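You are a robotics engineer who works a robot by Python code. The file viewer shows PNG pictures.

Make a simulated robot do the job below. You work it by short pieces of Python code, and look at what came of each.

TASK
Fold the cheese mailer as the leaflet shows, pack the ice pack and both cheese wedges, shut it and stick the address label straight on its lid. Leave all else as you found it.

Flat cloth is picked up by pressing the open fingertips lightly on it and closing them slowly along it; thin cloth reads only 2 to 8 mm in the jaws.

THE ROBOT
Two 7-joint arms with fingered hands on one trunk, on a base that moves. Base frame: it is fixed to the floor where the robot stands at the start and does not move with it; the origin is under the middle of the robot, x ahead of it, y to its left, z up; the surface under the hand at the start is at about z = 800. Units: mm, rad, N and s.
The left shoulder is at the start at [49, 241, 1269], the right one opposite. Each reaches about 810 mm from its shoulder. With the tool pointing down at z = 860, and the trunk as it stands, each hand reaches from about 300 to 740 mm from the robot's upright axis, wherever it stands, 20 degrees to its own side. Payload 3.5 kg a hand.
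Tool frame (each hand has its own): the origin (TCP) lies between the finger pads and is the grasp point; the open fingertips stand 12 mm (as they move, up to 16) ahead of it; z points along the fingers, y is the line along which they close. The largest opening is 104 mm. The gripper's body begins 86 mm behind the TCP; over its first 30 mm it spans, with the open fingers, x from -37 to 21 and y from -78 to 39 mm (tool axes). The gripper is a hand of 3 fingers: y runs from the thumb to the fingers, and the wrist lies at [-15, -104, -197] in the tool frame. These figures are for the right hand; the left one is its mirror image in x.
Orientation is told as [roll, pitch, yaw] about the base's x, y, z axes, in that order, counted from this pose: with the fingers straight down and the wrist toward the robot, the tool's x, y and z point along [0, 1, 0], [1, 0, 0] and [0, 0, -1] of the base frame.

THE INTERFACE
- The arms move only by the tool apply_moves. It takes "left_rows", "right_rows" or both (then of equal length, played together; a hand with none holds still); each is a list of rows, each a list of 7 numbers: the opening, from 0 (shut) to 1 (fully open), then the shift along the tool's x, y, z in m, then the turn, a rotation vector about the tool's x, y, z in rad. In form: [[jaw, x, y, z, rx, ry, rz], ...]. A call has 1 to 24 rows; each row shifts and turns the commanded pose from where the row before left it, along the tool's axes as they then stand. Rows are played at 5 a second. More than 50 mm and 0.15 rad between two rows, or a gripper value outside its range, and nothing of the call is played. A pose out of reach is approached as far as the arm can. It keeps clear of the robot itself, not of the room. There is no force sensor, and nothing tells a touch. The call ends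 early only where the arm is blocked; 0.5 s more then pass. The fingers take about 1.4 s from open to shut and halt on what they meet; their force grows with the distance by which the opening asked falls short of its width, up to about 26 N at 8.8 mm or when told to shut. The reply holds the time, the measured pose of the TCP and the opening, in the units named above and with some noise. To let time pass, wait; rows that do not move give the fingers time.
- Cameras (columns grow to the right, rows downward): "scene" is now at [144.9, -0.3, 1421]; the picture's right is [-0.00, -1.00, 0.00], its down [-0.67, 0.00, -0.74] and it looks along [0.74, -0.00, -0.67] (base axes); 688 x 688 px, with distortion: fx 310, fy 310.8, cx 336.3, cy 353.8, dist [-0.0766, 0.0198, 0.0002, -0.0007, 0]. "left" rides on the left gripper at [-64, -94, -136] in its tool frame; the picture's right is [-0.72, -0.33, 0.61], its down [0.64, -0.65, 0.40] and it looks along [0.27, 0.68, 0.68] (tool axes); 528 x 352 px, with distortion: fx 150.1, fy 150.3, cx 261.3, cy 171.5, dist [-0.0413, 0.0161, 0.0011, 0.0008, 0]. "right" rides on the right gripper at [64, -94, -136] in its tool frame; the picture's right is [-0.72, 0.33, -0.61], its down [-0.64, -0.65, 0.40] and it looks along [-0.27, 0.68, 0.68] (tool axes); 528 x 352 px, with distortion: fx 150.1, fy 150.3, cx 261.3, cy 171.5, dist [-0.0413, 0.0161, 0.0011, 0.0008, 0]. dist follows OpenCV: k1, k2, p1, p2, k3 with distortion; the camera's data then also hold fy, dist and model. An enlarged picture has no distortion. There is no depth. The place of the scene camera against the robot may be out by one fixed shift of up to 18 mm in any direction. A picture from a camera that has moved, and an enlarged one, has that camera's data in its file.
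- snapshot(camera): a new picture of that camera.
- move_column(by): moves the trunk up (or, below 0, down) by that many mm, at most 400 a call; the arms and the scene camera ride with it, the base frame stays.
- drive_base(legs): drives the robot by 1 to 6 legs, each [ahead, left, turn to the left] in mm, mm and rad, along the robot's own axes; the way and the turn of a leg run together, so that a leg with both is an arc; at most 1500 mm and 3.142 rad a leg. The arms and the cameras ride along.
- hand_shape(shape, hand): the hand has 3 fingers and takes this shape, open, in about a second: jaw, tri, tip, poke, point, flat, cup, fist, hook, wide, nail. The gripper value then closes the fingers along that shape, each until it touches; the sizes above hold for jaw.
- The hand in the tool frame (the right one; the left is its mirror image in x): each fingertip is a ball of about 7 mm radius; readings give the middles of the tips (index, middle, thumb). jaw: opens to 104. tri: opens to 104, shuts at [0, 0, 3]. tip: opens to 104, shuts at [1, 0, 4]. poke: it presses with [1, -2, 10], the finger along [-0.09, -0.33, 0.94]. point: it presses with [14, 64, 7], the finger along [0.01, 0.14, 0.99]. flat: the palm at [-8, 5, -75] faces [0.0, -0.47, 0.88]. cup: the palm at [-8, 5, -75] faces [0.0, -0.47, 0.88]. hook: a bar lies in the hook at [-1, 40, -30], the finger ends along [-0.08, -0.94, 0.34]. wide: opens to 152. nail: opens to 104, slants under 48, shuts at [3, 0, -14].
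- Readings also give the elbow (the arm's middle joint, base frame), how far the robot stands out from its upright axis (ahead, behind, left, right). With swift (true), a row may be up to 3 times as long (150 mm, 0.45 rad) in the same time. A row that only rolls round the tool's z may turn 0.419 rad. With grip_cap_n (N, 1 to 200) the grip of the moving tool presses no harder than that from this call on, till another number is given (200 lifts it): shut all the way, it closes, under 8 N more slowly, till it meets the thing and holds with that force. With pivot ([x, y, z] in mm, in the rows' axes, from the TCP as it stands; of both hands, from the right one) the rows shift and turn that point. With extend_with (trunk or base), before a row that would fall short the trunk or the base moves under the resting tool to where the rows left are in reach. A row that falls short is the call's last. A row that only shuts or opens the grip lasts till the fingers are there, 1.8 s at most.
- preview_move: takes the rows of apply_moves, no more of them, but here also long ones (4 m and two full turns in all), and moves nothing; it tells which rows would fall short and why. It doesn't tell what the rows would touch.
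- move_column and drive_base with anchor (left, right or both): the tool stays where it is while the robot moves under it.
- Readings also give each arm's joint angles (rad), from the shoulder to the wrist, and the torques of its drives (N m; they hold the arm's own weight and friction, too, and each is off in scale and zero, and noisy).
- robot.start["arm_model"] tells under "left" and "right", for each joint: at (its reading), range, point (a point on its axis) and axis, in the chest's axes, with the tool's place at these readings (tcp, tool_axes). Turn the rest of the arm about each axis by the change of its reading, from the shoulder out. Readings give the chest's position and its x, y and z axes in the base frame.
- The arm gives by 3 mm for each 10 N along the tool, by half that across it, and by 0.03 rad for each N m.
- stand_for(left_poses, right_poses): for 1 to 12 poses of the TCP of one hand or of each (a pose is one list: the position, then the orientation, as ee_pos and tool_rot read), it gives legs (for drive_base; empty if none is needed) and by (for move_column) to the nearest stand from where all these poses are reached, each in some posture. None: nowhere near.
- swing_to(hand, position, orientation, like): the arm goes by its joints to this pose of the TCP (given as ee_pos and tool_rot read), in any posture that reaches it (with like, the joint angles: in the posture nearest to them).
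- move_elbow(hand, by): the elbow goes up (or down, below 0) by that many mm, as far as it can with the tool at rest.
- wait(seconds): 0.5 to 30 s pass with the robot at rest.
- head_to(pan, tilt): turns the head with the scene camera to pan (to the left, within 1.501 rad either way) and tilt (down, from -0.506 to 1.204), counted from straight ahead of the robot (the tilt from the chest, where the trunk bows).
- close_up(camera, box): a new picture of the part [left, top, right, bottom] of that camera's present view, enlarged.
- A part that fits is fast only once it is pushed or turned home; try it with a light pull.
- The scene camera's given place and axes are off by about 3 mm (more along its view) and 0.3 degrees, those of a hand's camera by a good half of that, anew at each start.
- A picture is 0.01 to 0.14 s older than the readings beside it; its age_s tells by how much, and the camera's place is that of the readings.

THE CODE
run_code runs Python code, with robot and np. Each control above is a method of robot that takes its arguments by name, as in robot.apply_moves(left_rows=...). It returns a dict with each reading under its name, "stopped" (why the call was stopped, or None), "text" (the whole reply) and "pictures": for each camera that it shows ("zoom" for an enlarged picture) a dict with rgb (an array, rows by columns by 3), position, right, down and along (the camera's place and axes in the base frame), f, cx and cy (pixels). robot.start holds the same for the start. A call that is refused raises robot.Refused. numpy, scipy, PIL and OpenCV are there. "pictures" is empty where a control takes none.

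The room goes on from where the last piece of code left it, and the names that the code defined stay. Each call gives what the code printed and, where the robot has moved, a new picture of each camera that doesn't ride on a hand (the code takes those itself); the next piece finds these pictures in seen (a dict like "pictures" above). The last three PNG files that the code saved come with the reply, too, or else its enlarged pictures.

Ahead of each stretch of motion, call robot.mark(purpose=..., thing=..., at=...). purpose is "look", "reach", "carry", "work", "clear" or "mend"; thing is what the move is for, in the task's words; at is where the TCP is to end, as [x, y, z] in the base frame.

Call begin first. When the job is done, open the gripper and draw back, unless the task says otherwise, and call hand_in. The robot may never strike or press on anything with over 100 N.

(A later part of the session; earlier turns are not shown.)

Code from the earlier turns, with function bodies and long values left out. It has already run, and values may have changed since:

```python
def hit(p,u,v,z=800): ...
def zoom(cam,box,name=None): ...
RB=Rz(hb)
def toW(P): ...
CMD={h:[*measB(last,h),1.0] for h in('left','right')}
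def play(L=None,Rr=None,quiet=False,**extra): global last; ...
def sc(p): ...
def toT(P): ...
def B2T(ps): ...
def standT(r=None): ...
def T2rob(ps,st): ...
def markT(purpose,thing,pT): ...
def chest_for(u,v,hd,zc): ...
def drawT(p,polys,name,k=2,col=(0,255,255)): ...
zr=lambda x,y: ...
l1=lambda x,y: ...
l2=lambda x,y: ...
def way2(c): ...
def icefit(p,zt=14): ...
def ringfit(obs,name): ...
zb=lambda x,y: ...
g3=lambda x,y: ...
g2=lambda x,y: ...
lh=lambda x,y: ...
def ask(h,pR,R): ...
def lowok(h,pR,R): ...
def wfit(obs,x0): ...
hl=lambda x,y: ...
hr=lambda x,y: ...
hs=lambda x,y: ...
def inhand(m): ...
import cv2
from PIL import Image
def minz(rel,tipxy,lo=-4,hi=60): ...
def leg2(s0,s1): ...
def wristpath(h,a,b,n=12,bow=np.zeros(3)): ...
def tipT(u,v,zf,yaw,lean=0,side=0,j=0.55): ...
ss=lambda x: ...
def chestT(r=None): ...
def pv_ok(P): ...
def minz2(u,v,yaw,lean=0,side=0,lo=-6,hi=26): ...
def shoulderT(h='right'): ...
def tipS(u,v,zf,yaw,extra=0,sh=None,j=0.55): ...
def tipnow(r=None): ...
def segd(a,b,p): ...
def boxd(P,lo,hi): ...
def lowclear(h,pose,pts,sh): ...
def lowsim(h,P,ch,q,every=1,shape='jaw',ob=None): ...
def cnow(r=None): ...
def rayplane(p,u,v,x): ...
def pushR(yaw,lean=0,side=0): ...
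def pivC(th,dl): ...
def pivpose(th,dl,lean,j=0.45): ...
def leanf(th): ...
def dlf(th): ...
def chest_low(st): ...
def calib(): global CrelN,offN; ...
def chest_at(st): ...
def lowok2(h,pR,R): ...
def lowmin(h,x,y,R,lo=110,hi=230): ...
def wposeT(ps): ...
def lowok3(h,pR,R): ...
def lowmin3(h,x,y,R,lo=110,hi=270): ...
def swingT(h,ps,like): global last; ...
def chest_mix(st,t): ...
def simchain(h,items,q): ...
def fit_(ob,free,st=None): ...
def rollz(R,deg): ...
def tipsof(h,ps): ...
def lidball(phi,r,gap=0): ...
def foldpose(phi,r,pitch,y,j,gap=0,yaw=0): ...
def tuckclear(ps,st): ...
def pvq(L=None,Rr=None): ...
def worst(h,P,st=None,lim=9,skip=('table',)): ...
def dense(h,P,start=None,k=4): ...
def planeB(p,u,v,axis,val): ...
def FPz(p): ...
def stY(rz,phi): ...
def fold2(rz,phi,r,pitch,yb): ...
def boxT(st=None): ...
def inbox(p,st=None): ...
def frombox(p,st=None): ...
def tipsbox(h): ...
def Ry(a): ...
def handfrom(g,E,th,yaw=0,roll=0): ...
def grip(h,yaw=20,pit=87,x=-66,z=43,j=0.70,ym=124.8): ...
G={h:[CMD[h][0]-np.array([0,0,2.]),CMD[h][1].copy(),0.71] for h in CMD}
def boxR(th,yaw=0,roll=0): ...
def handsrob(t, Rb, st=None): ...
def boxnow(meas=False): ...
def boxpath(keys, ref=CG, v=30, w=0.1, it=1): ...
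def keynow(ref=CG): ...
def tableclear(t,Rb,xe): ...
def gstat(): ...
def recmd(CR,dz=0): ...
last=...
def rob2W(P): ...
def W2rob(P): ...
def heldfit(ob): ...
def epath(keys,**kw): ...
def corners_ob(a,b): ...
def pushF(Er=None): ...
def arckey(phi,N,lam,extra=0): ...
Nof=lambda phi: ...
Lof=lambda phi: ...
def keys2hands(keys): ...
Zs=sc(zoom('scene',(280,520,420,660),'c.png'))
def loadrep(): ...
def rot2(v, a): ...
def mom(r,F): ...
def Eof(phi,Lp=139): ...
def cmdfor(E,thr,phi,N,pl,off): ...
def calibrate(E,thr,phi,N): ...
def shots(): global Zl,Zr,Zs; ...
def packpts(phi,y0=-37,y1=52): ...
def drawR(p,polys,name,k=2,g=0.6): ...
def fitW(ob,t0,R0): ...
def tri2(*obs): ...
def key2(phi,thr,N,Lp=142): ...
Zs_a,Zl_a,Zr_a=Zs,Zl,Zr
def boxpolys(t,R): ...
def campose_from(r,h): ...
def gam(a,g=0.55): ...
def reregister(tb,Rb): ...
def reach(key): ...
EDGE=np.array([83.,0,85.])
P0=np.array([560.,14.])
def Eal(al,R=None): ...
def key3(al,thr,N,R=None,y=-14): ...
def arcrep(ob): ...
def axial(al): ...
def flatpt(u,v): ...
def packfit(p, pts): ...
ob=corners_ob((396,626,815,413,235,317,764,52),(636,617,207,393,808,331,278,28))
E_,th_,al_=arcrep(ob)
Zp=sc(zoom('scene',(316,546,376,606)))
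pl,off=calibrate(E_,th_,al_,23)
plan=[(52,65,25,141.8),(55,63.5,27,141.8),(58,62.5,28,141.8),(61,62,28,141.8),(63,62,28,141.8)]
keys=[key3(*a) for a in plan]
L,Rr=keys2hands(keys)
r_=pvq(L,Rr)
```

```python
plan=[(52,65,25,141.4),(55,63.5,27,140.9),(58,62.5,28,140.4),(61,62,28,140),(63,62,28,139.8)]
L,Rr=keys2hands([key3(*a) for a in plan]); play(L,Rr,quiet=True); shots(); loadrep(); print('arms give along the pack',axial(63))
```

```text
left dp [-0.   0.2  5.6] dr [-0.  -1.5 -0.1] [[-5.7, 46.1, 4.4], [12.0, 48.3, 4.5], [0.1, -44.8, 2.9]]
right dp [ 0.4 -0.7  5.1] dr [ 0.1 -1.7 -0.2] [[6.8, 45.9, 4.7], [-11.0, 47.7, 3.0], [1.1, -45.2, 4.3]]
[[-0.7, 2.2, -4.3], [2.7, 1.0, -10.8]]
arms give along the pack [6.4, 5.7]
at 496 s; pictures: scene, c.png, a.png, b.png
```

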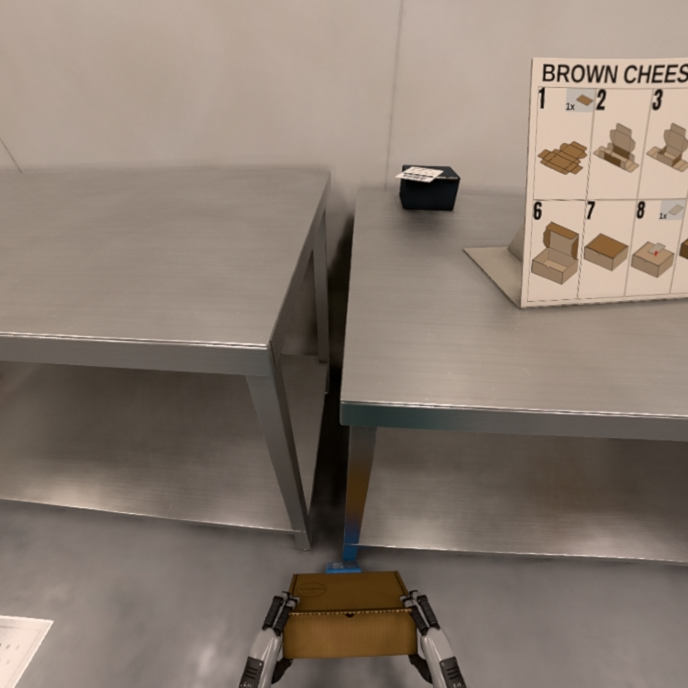

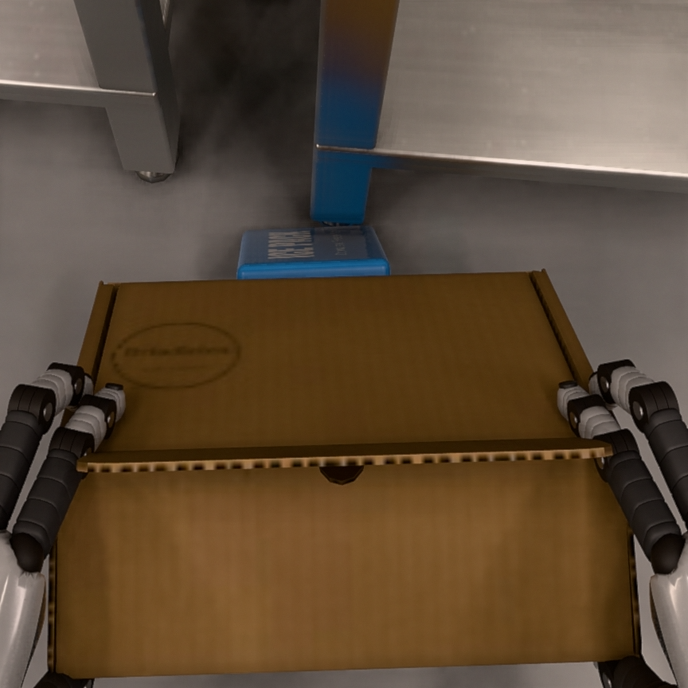

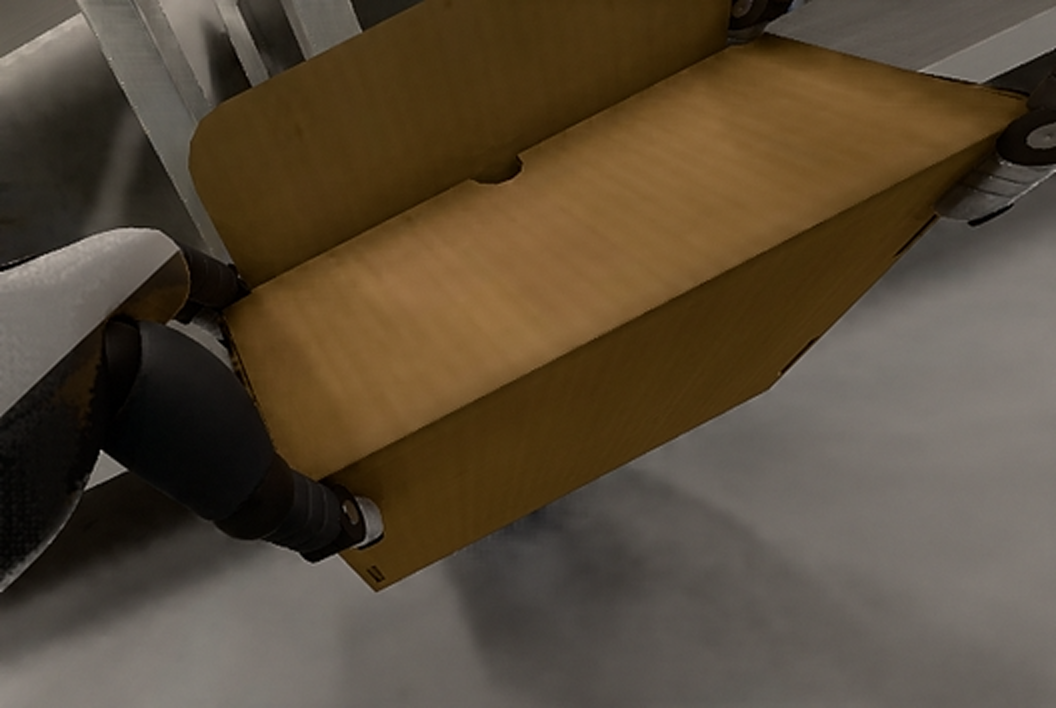

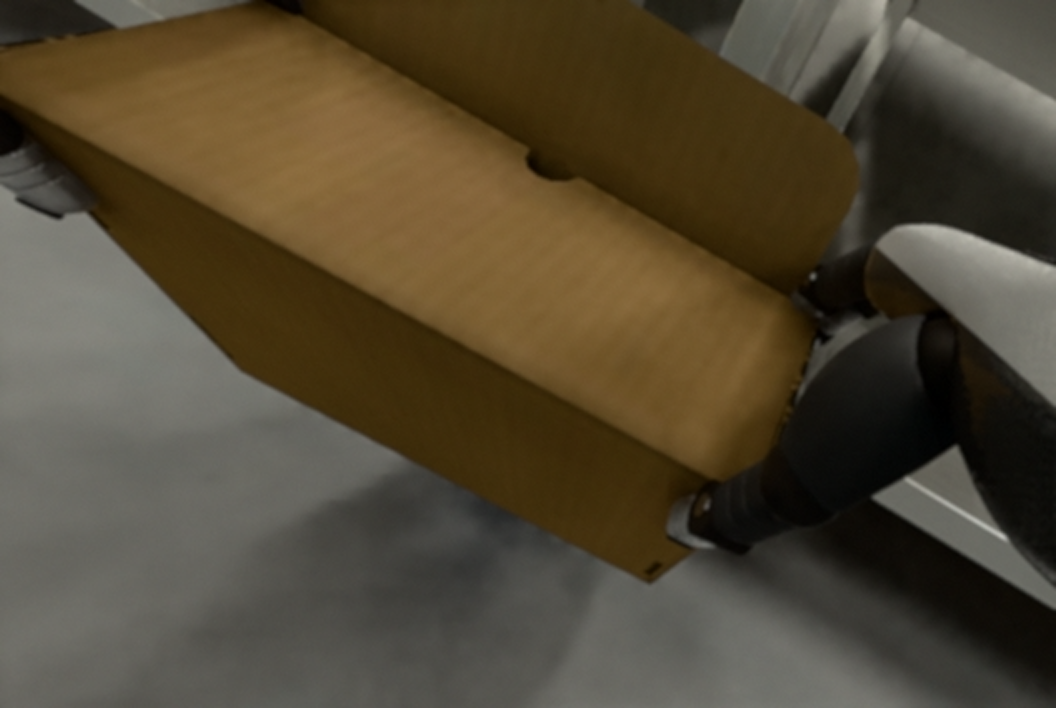

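```python
ob=corners_ob((377,592,771,390,225,310,765,33),(651,584,241,370,816,322,262,1)); E_,th_,al_=arcrep(ob)
packfit(Zs,[(245,231),(373,226),(240,263),(387,260)])
Zp=sc(zoom('scene',(316,536,376,596))); Image.fromarray(cv2.resize(gam(Zp['rgb'],0.75),None,fx=1.5,fy=1.5,interpolation=cv2.INTER_CUBIC)).save('a.png')
```

```text
d [5.3 0.4 9.8] [ 0.12 -6.08  0.03] edge [507.1 -13.5 148.9] cmd [498.6 -14.  126.9] res [2.  2.  2.3 0.4 2.1 2.9 0.6 1.3]
angles [ 1.5  0.2 57.3] alpha 68.6 R 144.9
pack x,y,yaw,tilt,roll,z [558.3  -6.5   1.6  71.   -0.4  17.8] top [513.7  -6.8 146.9] 0.7
at 496 s; pictures: a.png
```

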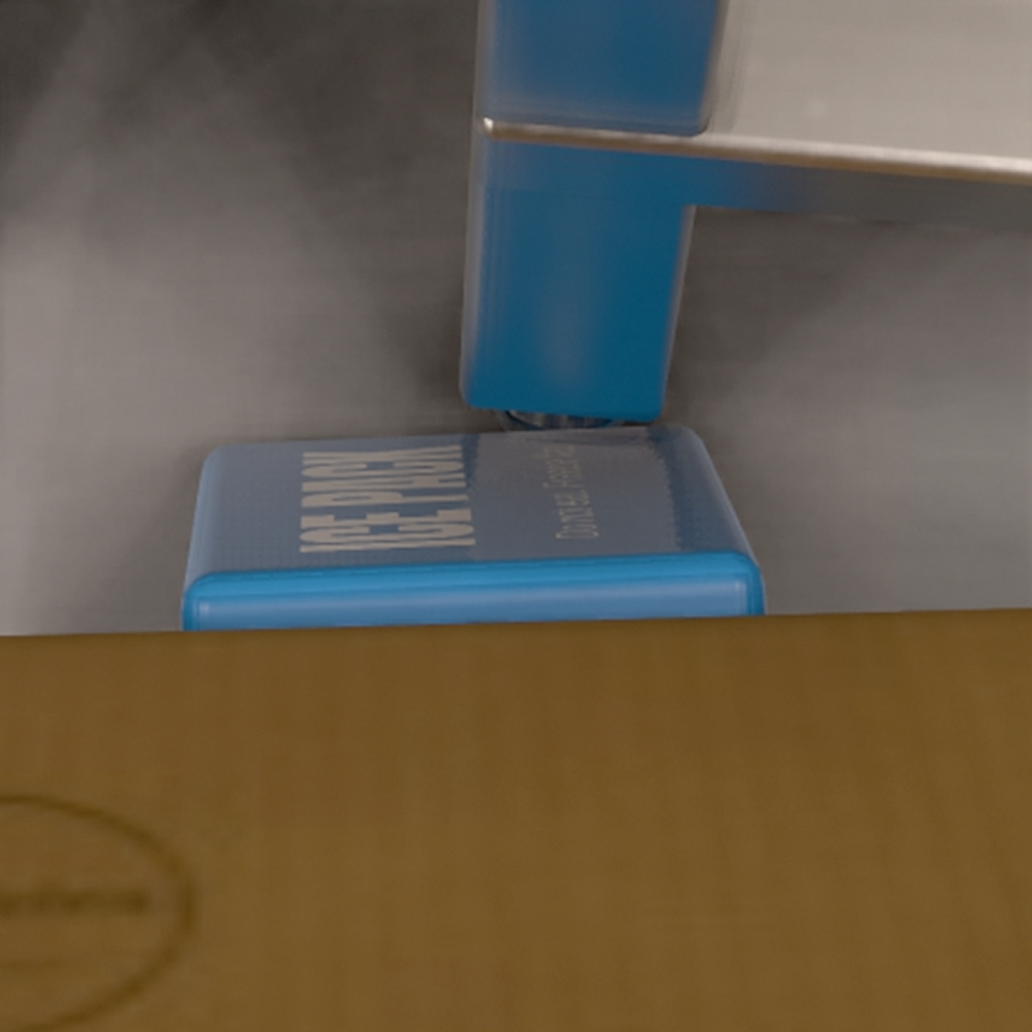

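```python
pl,off=calibrate(E_,th_,al_,19); print(round(np.rad2deg(pl),1),np.round(off,1))
plan=[(71,57.5,18,145),(73.5,58,17,145),(76,58.5,15.5,145),(78,59,14.5,145)]
keys=[key3(*a) for a in plan]; print([np.round(np.r_[k[0][[0,2]],k[1],np.linalg.norm(k[0][[0,2]]-P0)],1).tolist() for k in keys])
L,Rr=keys2hands(keys); play(L,Rr,quiet=True); shots(); loadrep(); print('arms give along the pack',axial(78))
```

```text
-1.9 [-5.3  0.8]
[[504.0, 129.2, 63.6, 128.1], [509.8, 131.5, 64.1, 127.8], [516.1, 134.1, 64.4, 127.9], [521.1, 136.0, 64.8, 128.0]]
left dp [ 0.2 -0.7 -0.2] dr [ 0.2 -0.5  0.1] [[-5.7, 46.1, 4.4], [11.6, 46.6, 4.5], [-1.8, -46.2, 3.5]]
right dp [ 1.5 -1.3 -0.1] dr [-0.   0.1 -0.1] [[6.8, 45.9, 4.7], [-10.9, 48.1, 3.6], [-0.3, -44.0, 4.8]]
[[-3.0, 3.3, 2.7], [-2.2, -3.3, 0.9]]
arms give along the pack [0.1, -0.6]
at 498 s; pictures: scene, c.png, a.png, b.png
```

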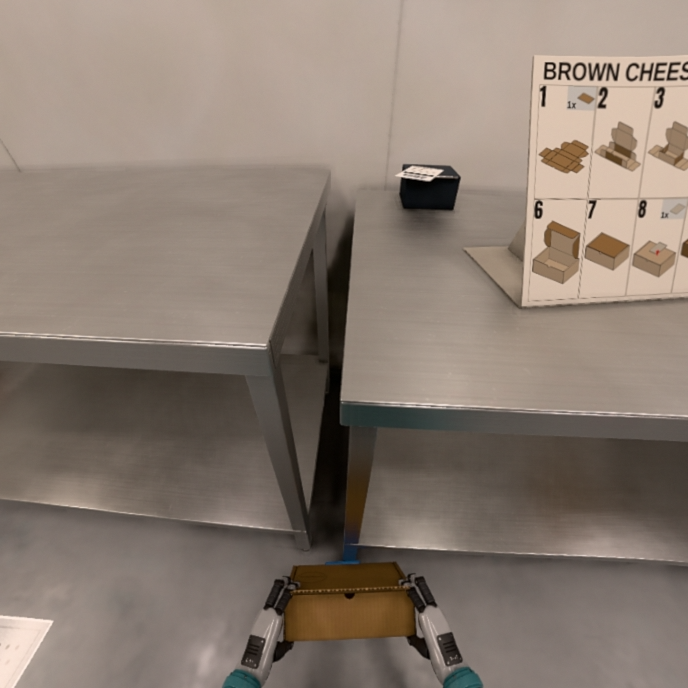

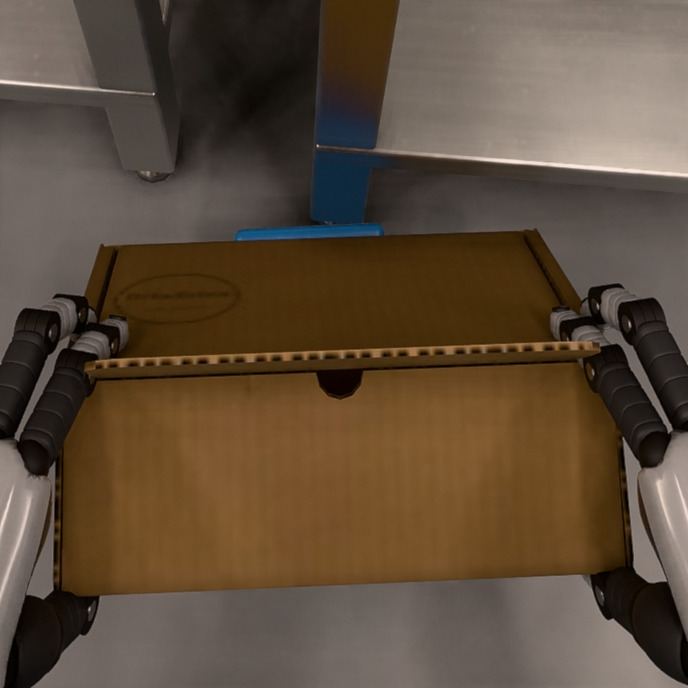

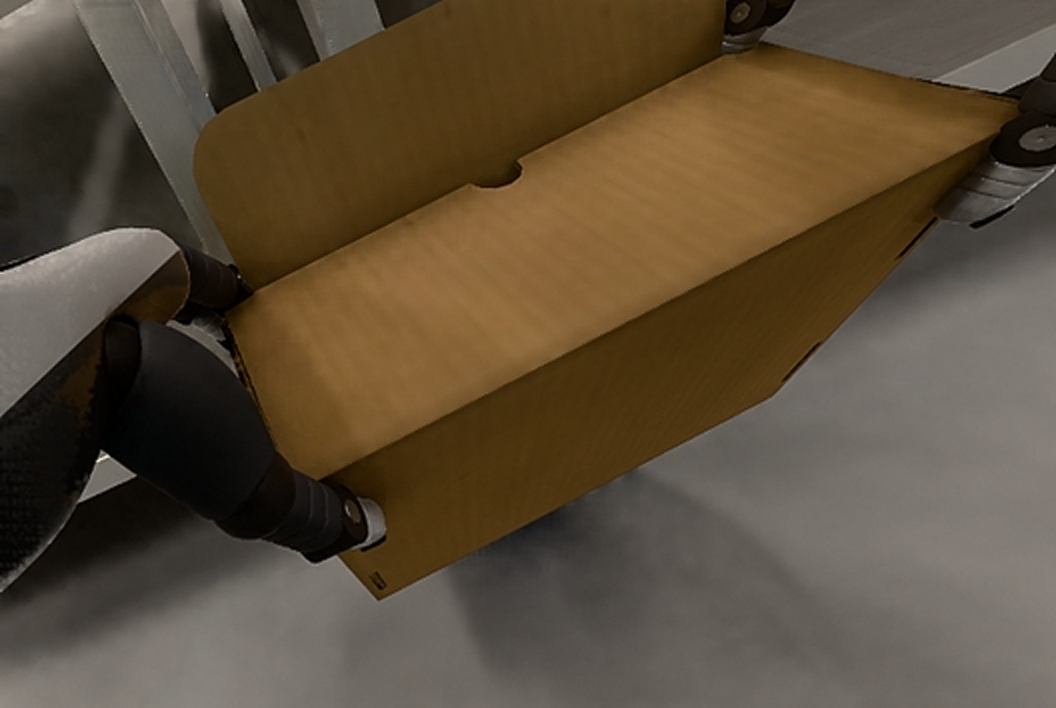

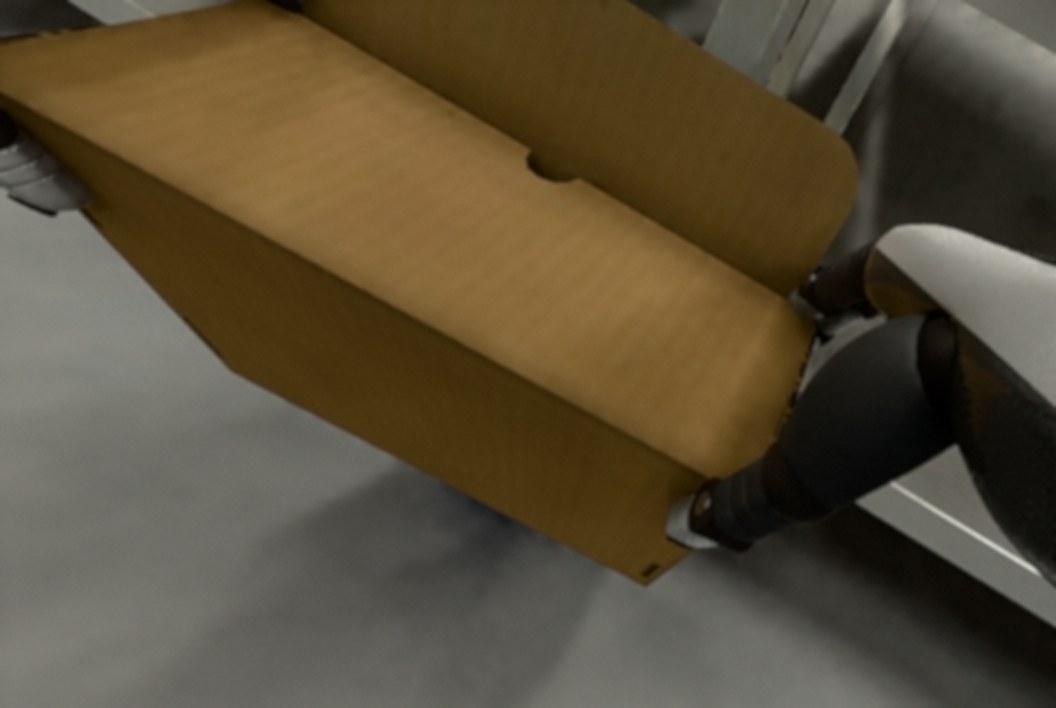

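```python
ob=corners_ob((380,601,773,397,227,312,762,42),(646,586,232,370,814,322,262,0)); E_,th_,al_=arcrep(ob)
Zp=sc(zoom('scene',(316,536,376,596))); Image.fromarray(cv2.resize(gam(Zp['rgb'],0.75),None,fx=1.5,fy=1.5,interpolation=cv2.INTER_CUBIC)).save('a.png')
for uv in ((238,231),(381,224),(117,246),(524,230)): print(uv,np.round(W2rob(hit(Zs,*uv,137)),1))
```

```text
d [2.8 0.1 2.8] [ 0.51 -3.57  0.66] edge [526.1 -12.3 145.9] cmd [521.1 -14.  136. ] res [1.7 0.7 1.6 0.4 0.9 2.  0.3 0.8]
angles [ 2.2  0.6 61.2] alpha 75.6 R 136.2
(238, 231) [530.9  37.9 137. ]
(381, 224) [534.6 -47.5 137. ]
(117, 246) [523.2 109.3 137. ]
(524, 230) [ 531.8 -132.6  137. ]
at 498 s; pictures: a.png
```

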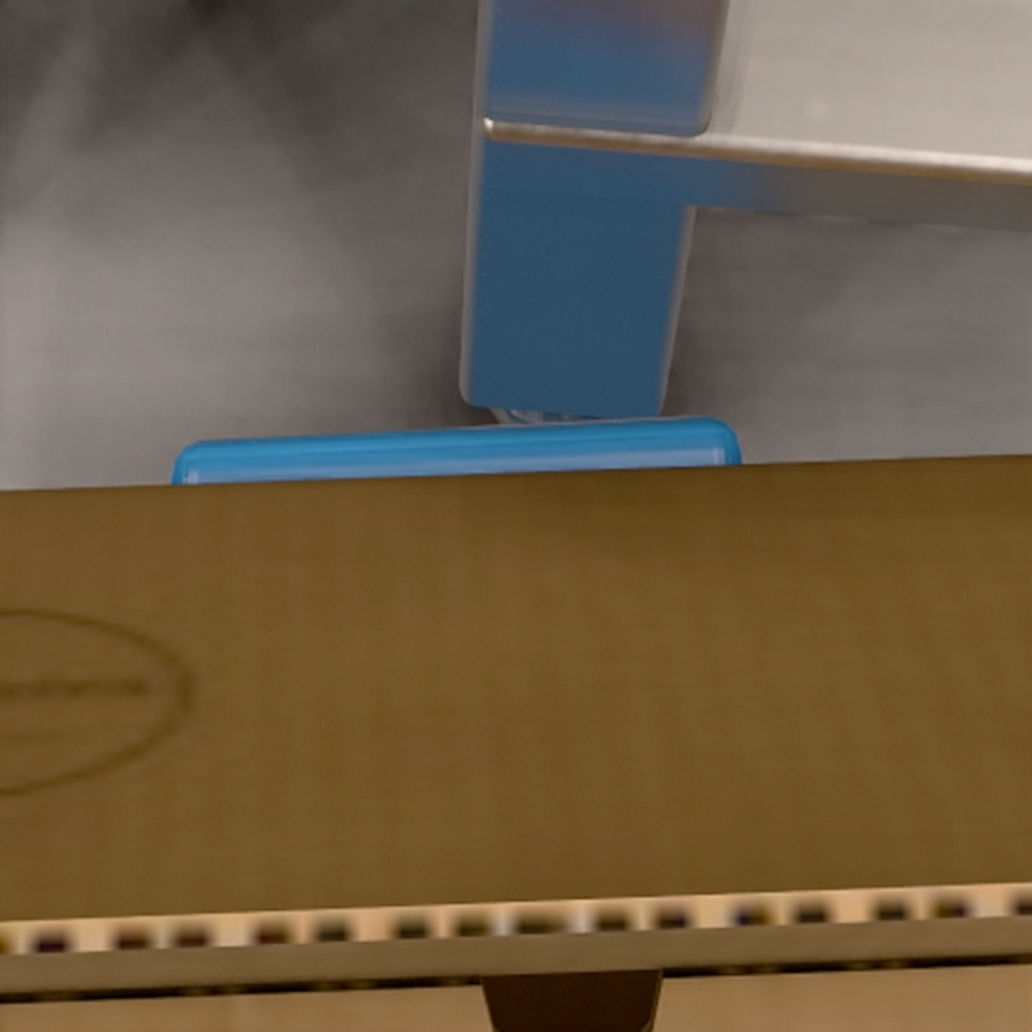

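```python
k=keynow(EDGE); print(np.round(np.r_[k[0],k[1:]],1))
keys=[(k[0]+[dx,0,dz],k[1],yw,k[3]) for dx,dz,yw in ((4,0.3,1.2),(9,0.8,0.6),(14,1.1,-0.2),(18,1.2,-1.0))]
L,Rr=keys2hands(keys); play(L,Rr,quiet=True); loadrep(); print(axial(85))
Zs=sc(zoom('scene',(275,510,425,660),'c.png'))
Zp=sc(zoom('scene',(316,530,376,590))); Image.fromarray(cv2.resize(gam(Zp['rgb'],0.75),None,fx=1.5,fy=1.5,interpolation=cv2.INTER_CUBIC)).save('a.png')
```

```text
[521.1 -14.  136.   64.8   1.5   0.2]
left dp [ 0.3 -0.4 -0.1] dr [ 0.1 -0.2  0.1] [[-5.7, 46.1, 4.4], [11.6, 46.6, 4.5], [-1.8, -46.2, 3.5]]
right dp [ 1.  -1.3 -1.9] dr [0.1 0.1 0.4] [[5.7, 45.8, 5.2], [-10.9, 48.1, 3.6], [0.2, -44.8, 4.2]]
[[-3.0, 4.7, 3.4], [-0.0, -1.0, -1.3]]
[-0.1, -1.8]
at 499 s; pictures: scene, c.png, a.png
```

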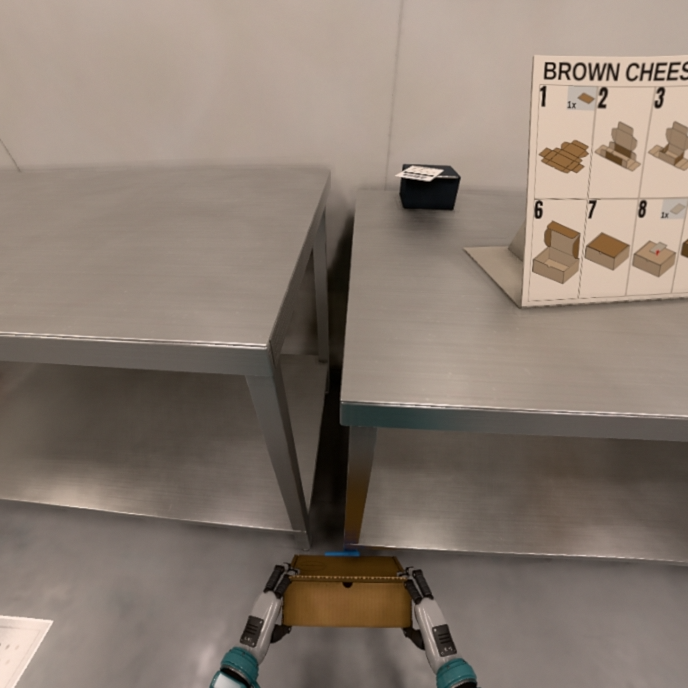

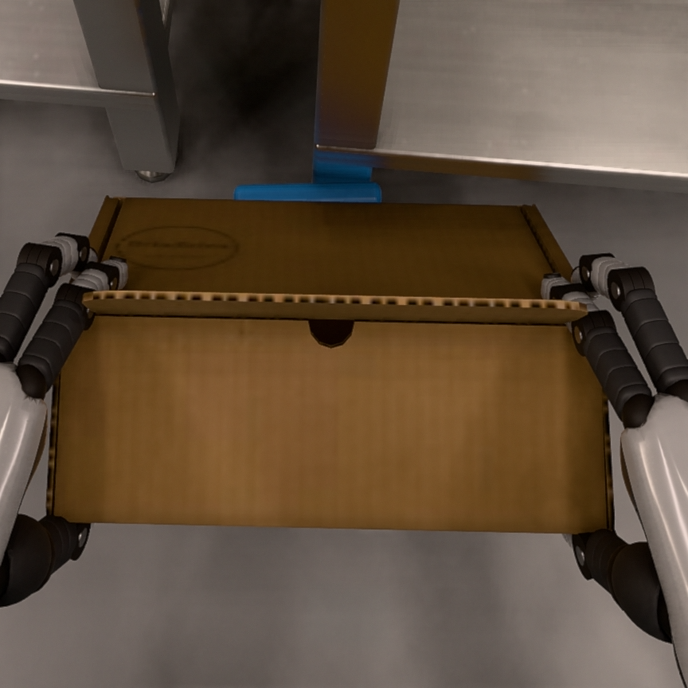

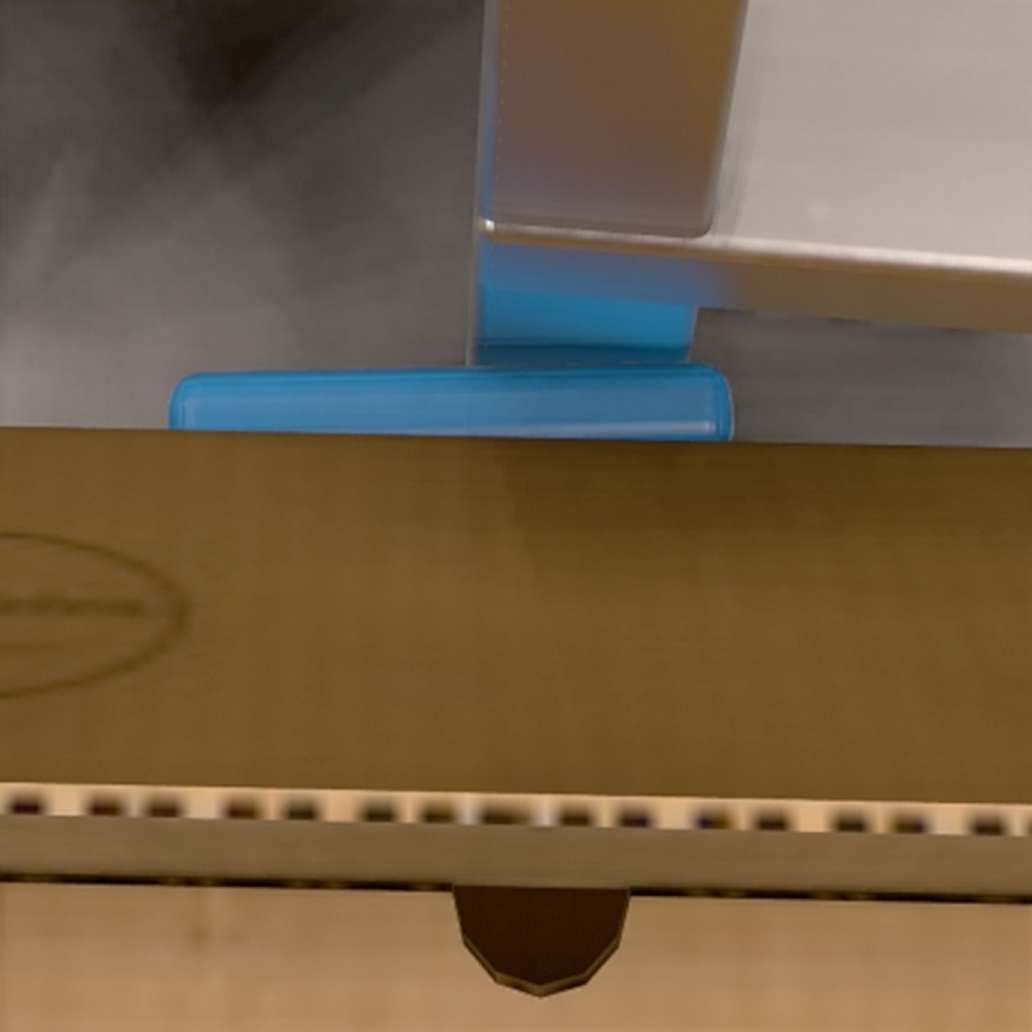

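```python
for uv,z in (((185,374),137),((715,364),137),((470,366),137),((0,428),141),((1030,448),141),((487,226),202),((1030,262),202)):
    print(uv,np.round(W2rob(hit(Zp,uv[0]/1.5,uv[1]/1.5,z)),1),np.round(toT(hit(Zp,uv[0]/1.5,uv[1]/1.5,z))[:2],1))
print('leg lower corners',[np.round(W2rob(hit(Zs_a,u,v,28)),1) for u,v in ((311,219),(364,224))])
```

```text
(185, 374) [554.5  38.6 137. ] [26.6 39.8]
(715, 364) [556.1 -46.2 137. ] [ 34.7 -44.5]
(470, 366) [555.7  -7.  137. ] [31.3 -5.5]
(0, 428) [546.1  67.5 141. ] [16. 68.]
(1030, 448) [543.9 -94.9 141. ] [ 26.3 -94.1]
(487, 226) [558.1  -8.5 202. ] [33.9 -6.9]
(1030, 262) [553.6 -90.1 202. ] [ 35.6 -88.6]
leg lower corners [array([561.7,  -7.7,  28. ]), array([559. , -43.2,  28. ])]
at 499 s; pictures: none, as the robot has not moved
```

```python
k=keynow(EDGE)
keys=[(k[0]+[dx,0,dz],k[1],k[2],k[3]) for dx,dz in ((0.5,2),(0.5,5),(0.5,5),(0.5,5))]
L,Rr=keys2hands(keys); play(L,Rr,quiet=True)
Zp2=sc(zoom('scene',(316,530,376,590))); Image.fromarray(cv2.resize(gam(Zp2['rgb'],0.75),None,fx=1.5,fy=1.5,interpolation=cv2.INTER_CUBIC)).save('a.png')
```

```text
at 500 s; pictures: scene, a.png
```

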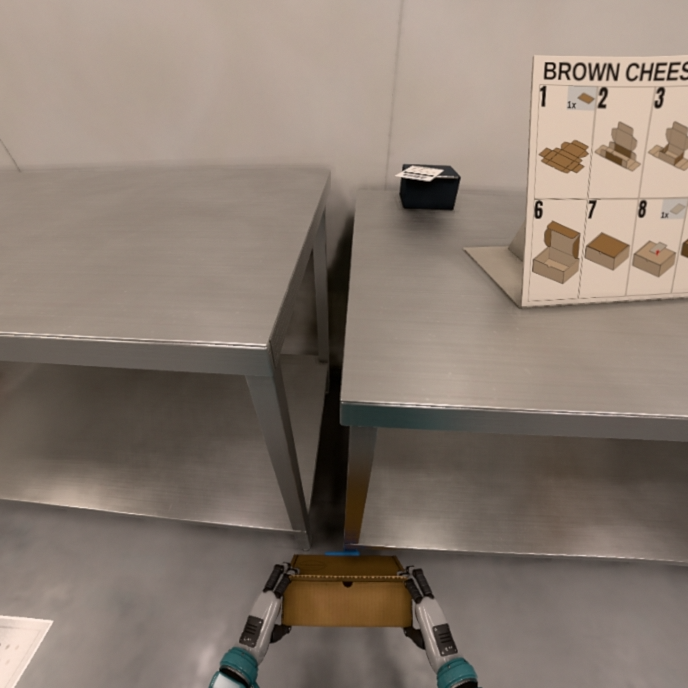

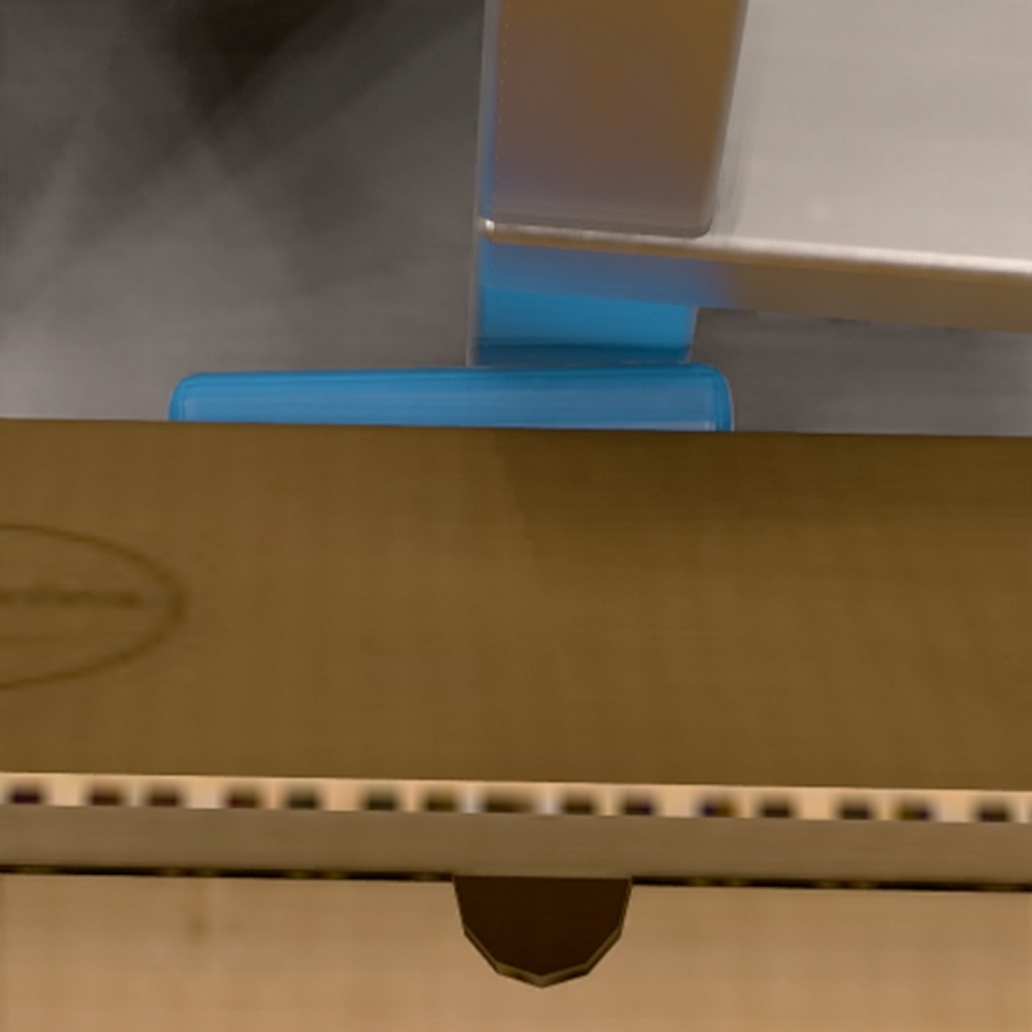

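```python
k=keynow(EDGE)
robot.mark(purpose='mend',thing='mailer: take it back to the table',at=[float(v) for v in rob2W((360,116,630))])
L,Rr=epath([(k[0]+[-10,0,8],k[1],k[2],k[3]),((470,-8,175),76,0,0.2),((400,0,195),88,0,0.2)],v=20,w=0.08,it=1)
r_=pvq(L,Rr); print(len(L),r_)
if r_.startswith('every'):
    play(L,Rr,quiet=True); gstat()
    Zp=sc(zoom('scene',(296,520,386,610),'c.png')); Zl=zoom('left',(215,60,470,300)); Zr=zoom('right',(55,60,310,300))
    Image.fromarray(cv2.resize(Zl['rgb'],None,fx=2,fy=2,interpolation=cv2.INTER_CUBIC)).save('a.png'); Image.fromarray(cv2.resize(Zr['rgb'],None,fx=2,fy=2,interpolation=cv2.INTER_CUBIC)).save('b.png')
```

```text
8 every row is in reach
left [[-5.7, 46.1, 4.4], [13.1, 47.4, 4.4], [-1.8, -46.2, 3.5]] 79.2 err [-1.5 -0.9  0. ] [-0.5 -0.1  0.2] [-0.24  0.19 -0.3   1.85  0.04 -0.27  0.39]
right [[5.7, 45.8, 5.2], [-10.9, 48.1, 3.6], [0.4, -45.2, 3.3]] 86.2 err [-3.9 -1.9  0.2] [ 0.5 -0.1 -1. ] [-0.06  0.54 -0.71  1.9   2.38  0.55 -1.66]
at 503 s; pictures: scene, c.png, a.png, b.png
```

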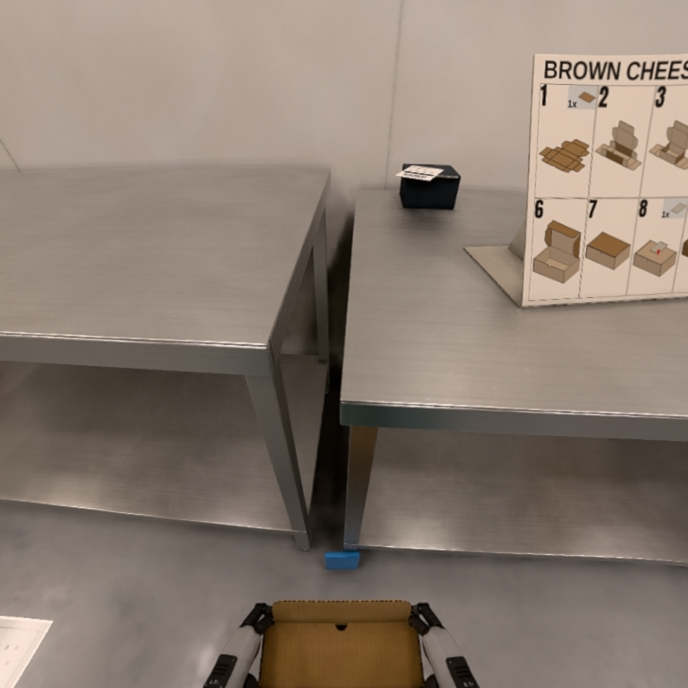

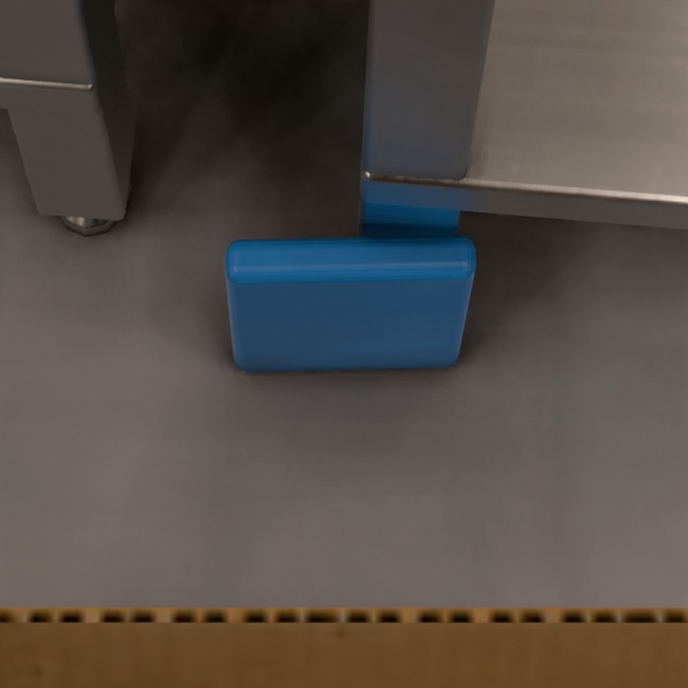

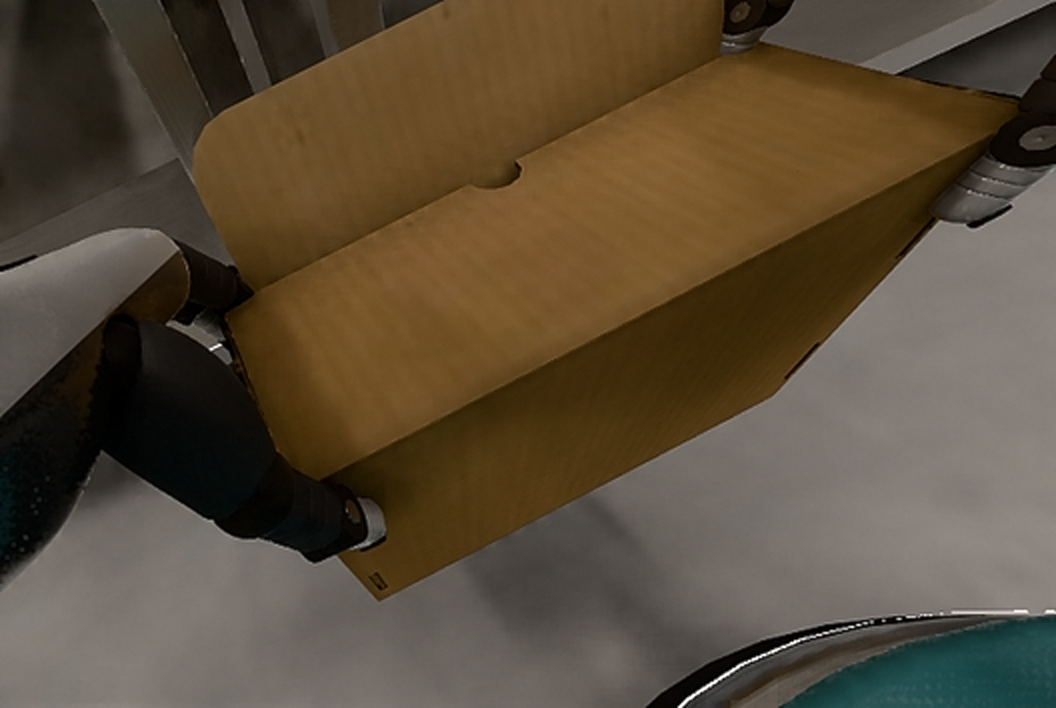

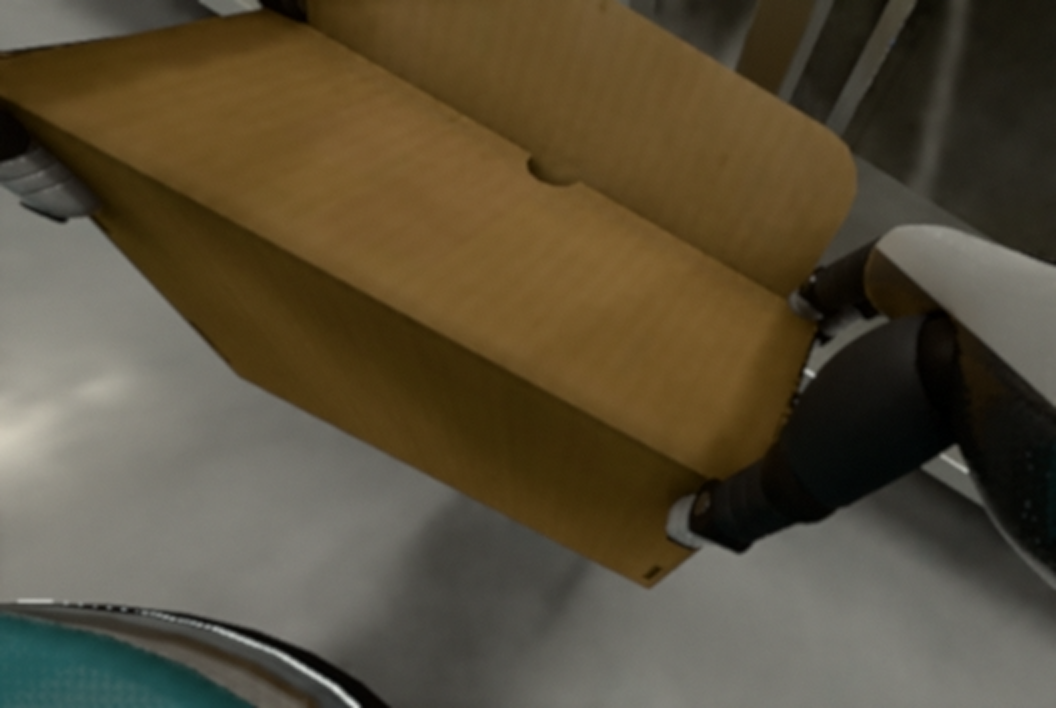

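```python
for uv,z in (((229,243),136),((473,240),136),((229,281),136),((473,278),136),((236,372),1),((458,369),1),((368,176),202),((88,85),202)):
    print(uv,np.round(toT(hit(Zp,*uv,z))[:2],1))
Zstand=Zp
EDGE=np.array([86.5,0,85.])
ob=corners_ob((381,601,775,397,227,312,763,42),(650,588,238,374,816,324,266,8)); tb,Rb=heldfit(ob); reregister(tb,Rb)
print({h:np.round(G[h][0],1) for h in G},np.round(np.r_[keynow()[0],keynow()[1:]],1))
CR={h:T2rob(B2T(CMD[h]),standT()) for h in CMD}; z0={h:last[h+'_ee_pos'][2] for h in CMD}
last=robot.move_column(by=298); print(last['stopped'],np.round(standT(),1),[round(last[h+'_ee_pos'][2]-z0[h],1) for h in CMD],last['trunk travel left (down, up)'])
recmd(CR,np.mean([last[h+'_ee_pos'][2]-z0[h] for h in CMD])); gstat(); calib()
```

```text
(229, 243) [26.  41.3]
(473, 240) [ 33.9 -46.2]
(229, 281) [14.4 40. ]
(473, 278) [ 22.2 -46.5]
(236, 372) [14.3 40.6]
(458, 369) [ 22.3 -47.6]
(368, 176) [33.5 -7.1]
(88, 85) [53.6 92.1]
d [2.9 1.  1.7] [ 0.65 -3.46  0.46] edge [407.9   2.7 198.6] cmd [400.1   0.  191.5] res [1.8 1.4 1.9 1.  1.2 2.5 0.6 0.9]
{'left': array([-55.5, 115.6,  41.6]), 'right': array([ -65.7, -115.1,   41.7])} [350.4  -0.  348.3  84.5   0.5   0.8]
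None [-523.3  -41.3    4.4] [296.7, 296.2] [-298.0, 456.0]
left [[-5.3, 45.3, 4.3], [13.1, 47.4, 4.4], [-1.8, -46.2, 3.5]] 77.8 err [0.1 0.2 0.3] [-0.5 -0.1  0.2] [-0.24  0.18 -0.32  1.67  0.18 -0.44  0.35]
right [[6.0, 46.1, 5.5], [-10.9, 48.1, 3.6], [1.0, -45.4, 3.9]] 86.2 err [-0.3 -0.6 -0.1] [ 0.1  0.1 -1. ] [ 0.25  0.67 -1.2   1.73  2.66  0.71 -1.4 ]
at 507 s; pictures: scene
```

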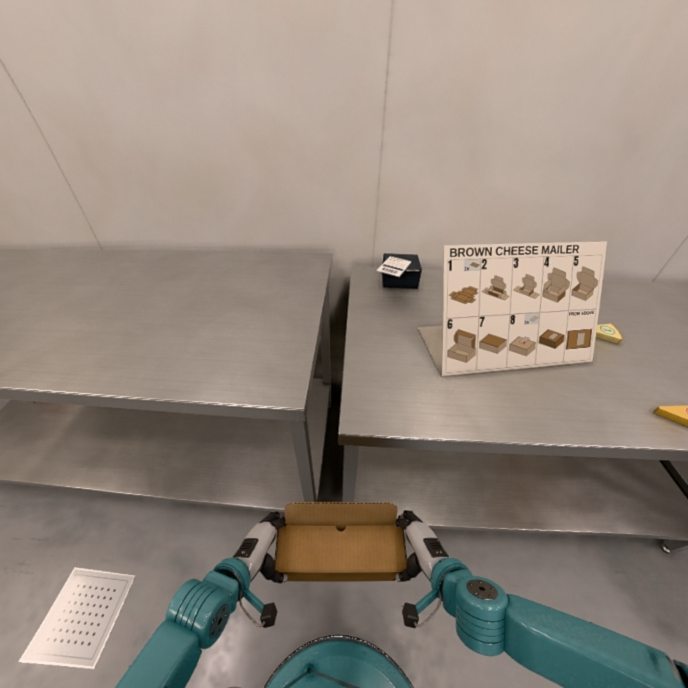

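```python
PACK_T=dict(L=np.array([20.2,40.6]),R=np.array([28.0,-46.3]))
S1=(-515,-1045,0.3); lg=leg2(standT(),S1); print(np.round(lg,3))
CR={h:T2rob(B2T(CMD[h]),standT()) for h in CMD}
markT('carry','mailer',np.array([-10,-930,42.]))
last=robot.drive_base(legs=[lg]); print(last['stopped'],np.round(standT(),1))
recmd(CR); gstat(); calib()
Ps=sc(robot.snapshot(camera='scene')['pictures']['scene'])
Ze=sc(zoom('scene',(200,340,520,660),'a.png'))
```

```text
[  -32.98 -1003.4     -0.07]
None [ -518.1 -1036.7     0.4]
left [[-5.8, 45.6, 4.2], [13.1, 47.4, 4.4], [-1.8, -46.2, 3.5]] 78.9 err [ 1.8 -8.  -0.1] [-0.6 -0.  -0.3] [-0.24  0.18 -0.32  1.68  0.18 -0.44  0.35]
right [[6.0, 46.1, 5.5], [-10.9, 48.1, 3.6], [1.0, -45.4, 3.9]] 86.2 err [-1.3 -7.8 -0.2] [ 0.3 -0.  -1.5] [ 0.25  0.67 -1.2   1.73  2.66  0.71 -1.4 ]
at 512 s; pictures: scene, a.png
```

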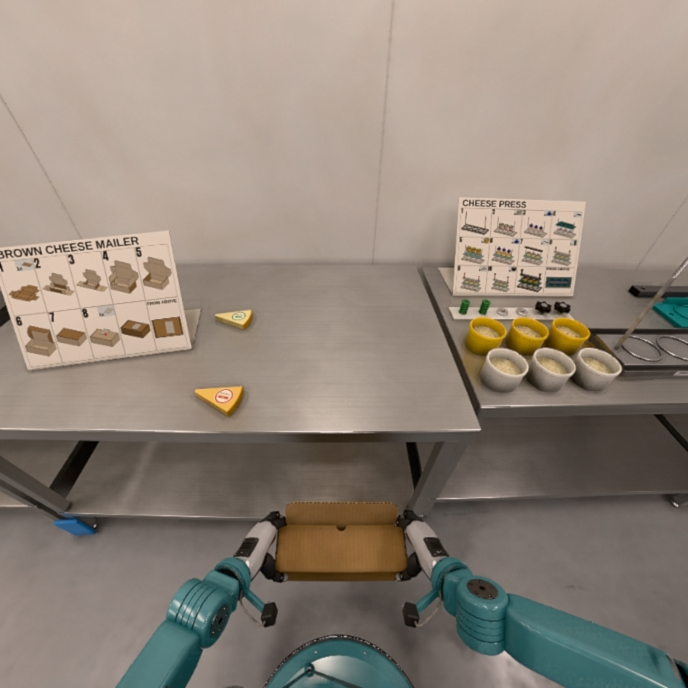

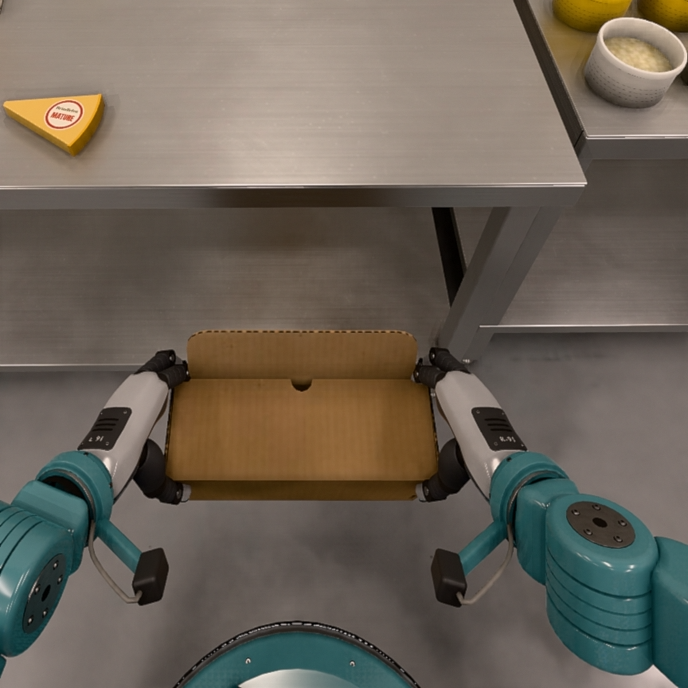

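```python
Pl=robot.snapshot(camera='left')['pictures']['left']; Pr=robot.snapshot(camera='right')['pictures']['right']
for h,b in (('left',Pl),('right',Pr)):
    c,al=campose_from(last,h); pc=toW(CMD[h][0])+RB@CMD[h][1]@np.array([64*(-1 if h=='left' else 1),-94,-136.])
    print(h,'reading',np.round(W2rob(c),1),'now',np.round(W2rob(b['position']),1),'cmd',np.round(W2rob(pc),1))
print(last['robot x, y, heading'],last['chest position'],np.round(W2rob(last['chest position']),1),last['chest axes'])
print(np.round(W2rob(robot.snapshot(camera='scene')['pictures']['scene']['position']),1))
print([np.round(toT(hit(Ze,*uv,800)),1) for uv in ((5,187),(300,186),(583,184))])
```

```text
left reading [241.9 100.1 773.3] now [241.3 101.4 774.6] cmd [241.1 106.3 773.4]
right reading [ 240.3 -103.   779.2] now [ 241.7 -103.2  779.2] cmd [242.2 -97.5 779.4]
[160.9, -1073.2, 0.371] [207.4, -1056.7, 1201.6] [  49.3   -1.5 1201.6] [[0.9264, 0.3531, -0.1307], [-0.3562, 0.9344, -0.0003], [0.122, 0.0468, 0.9914]]
[ 168.3   -2.6 1349. ]
[array([  11.9, -736. ,    0. ]), array([   13.7, -1037.5,     0. ]), array([   16.6, -1327.9,     0. ])]
at 512 s; pictures: none, as the robot has not moved
```

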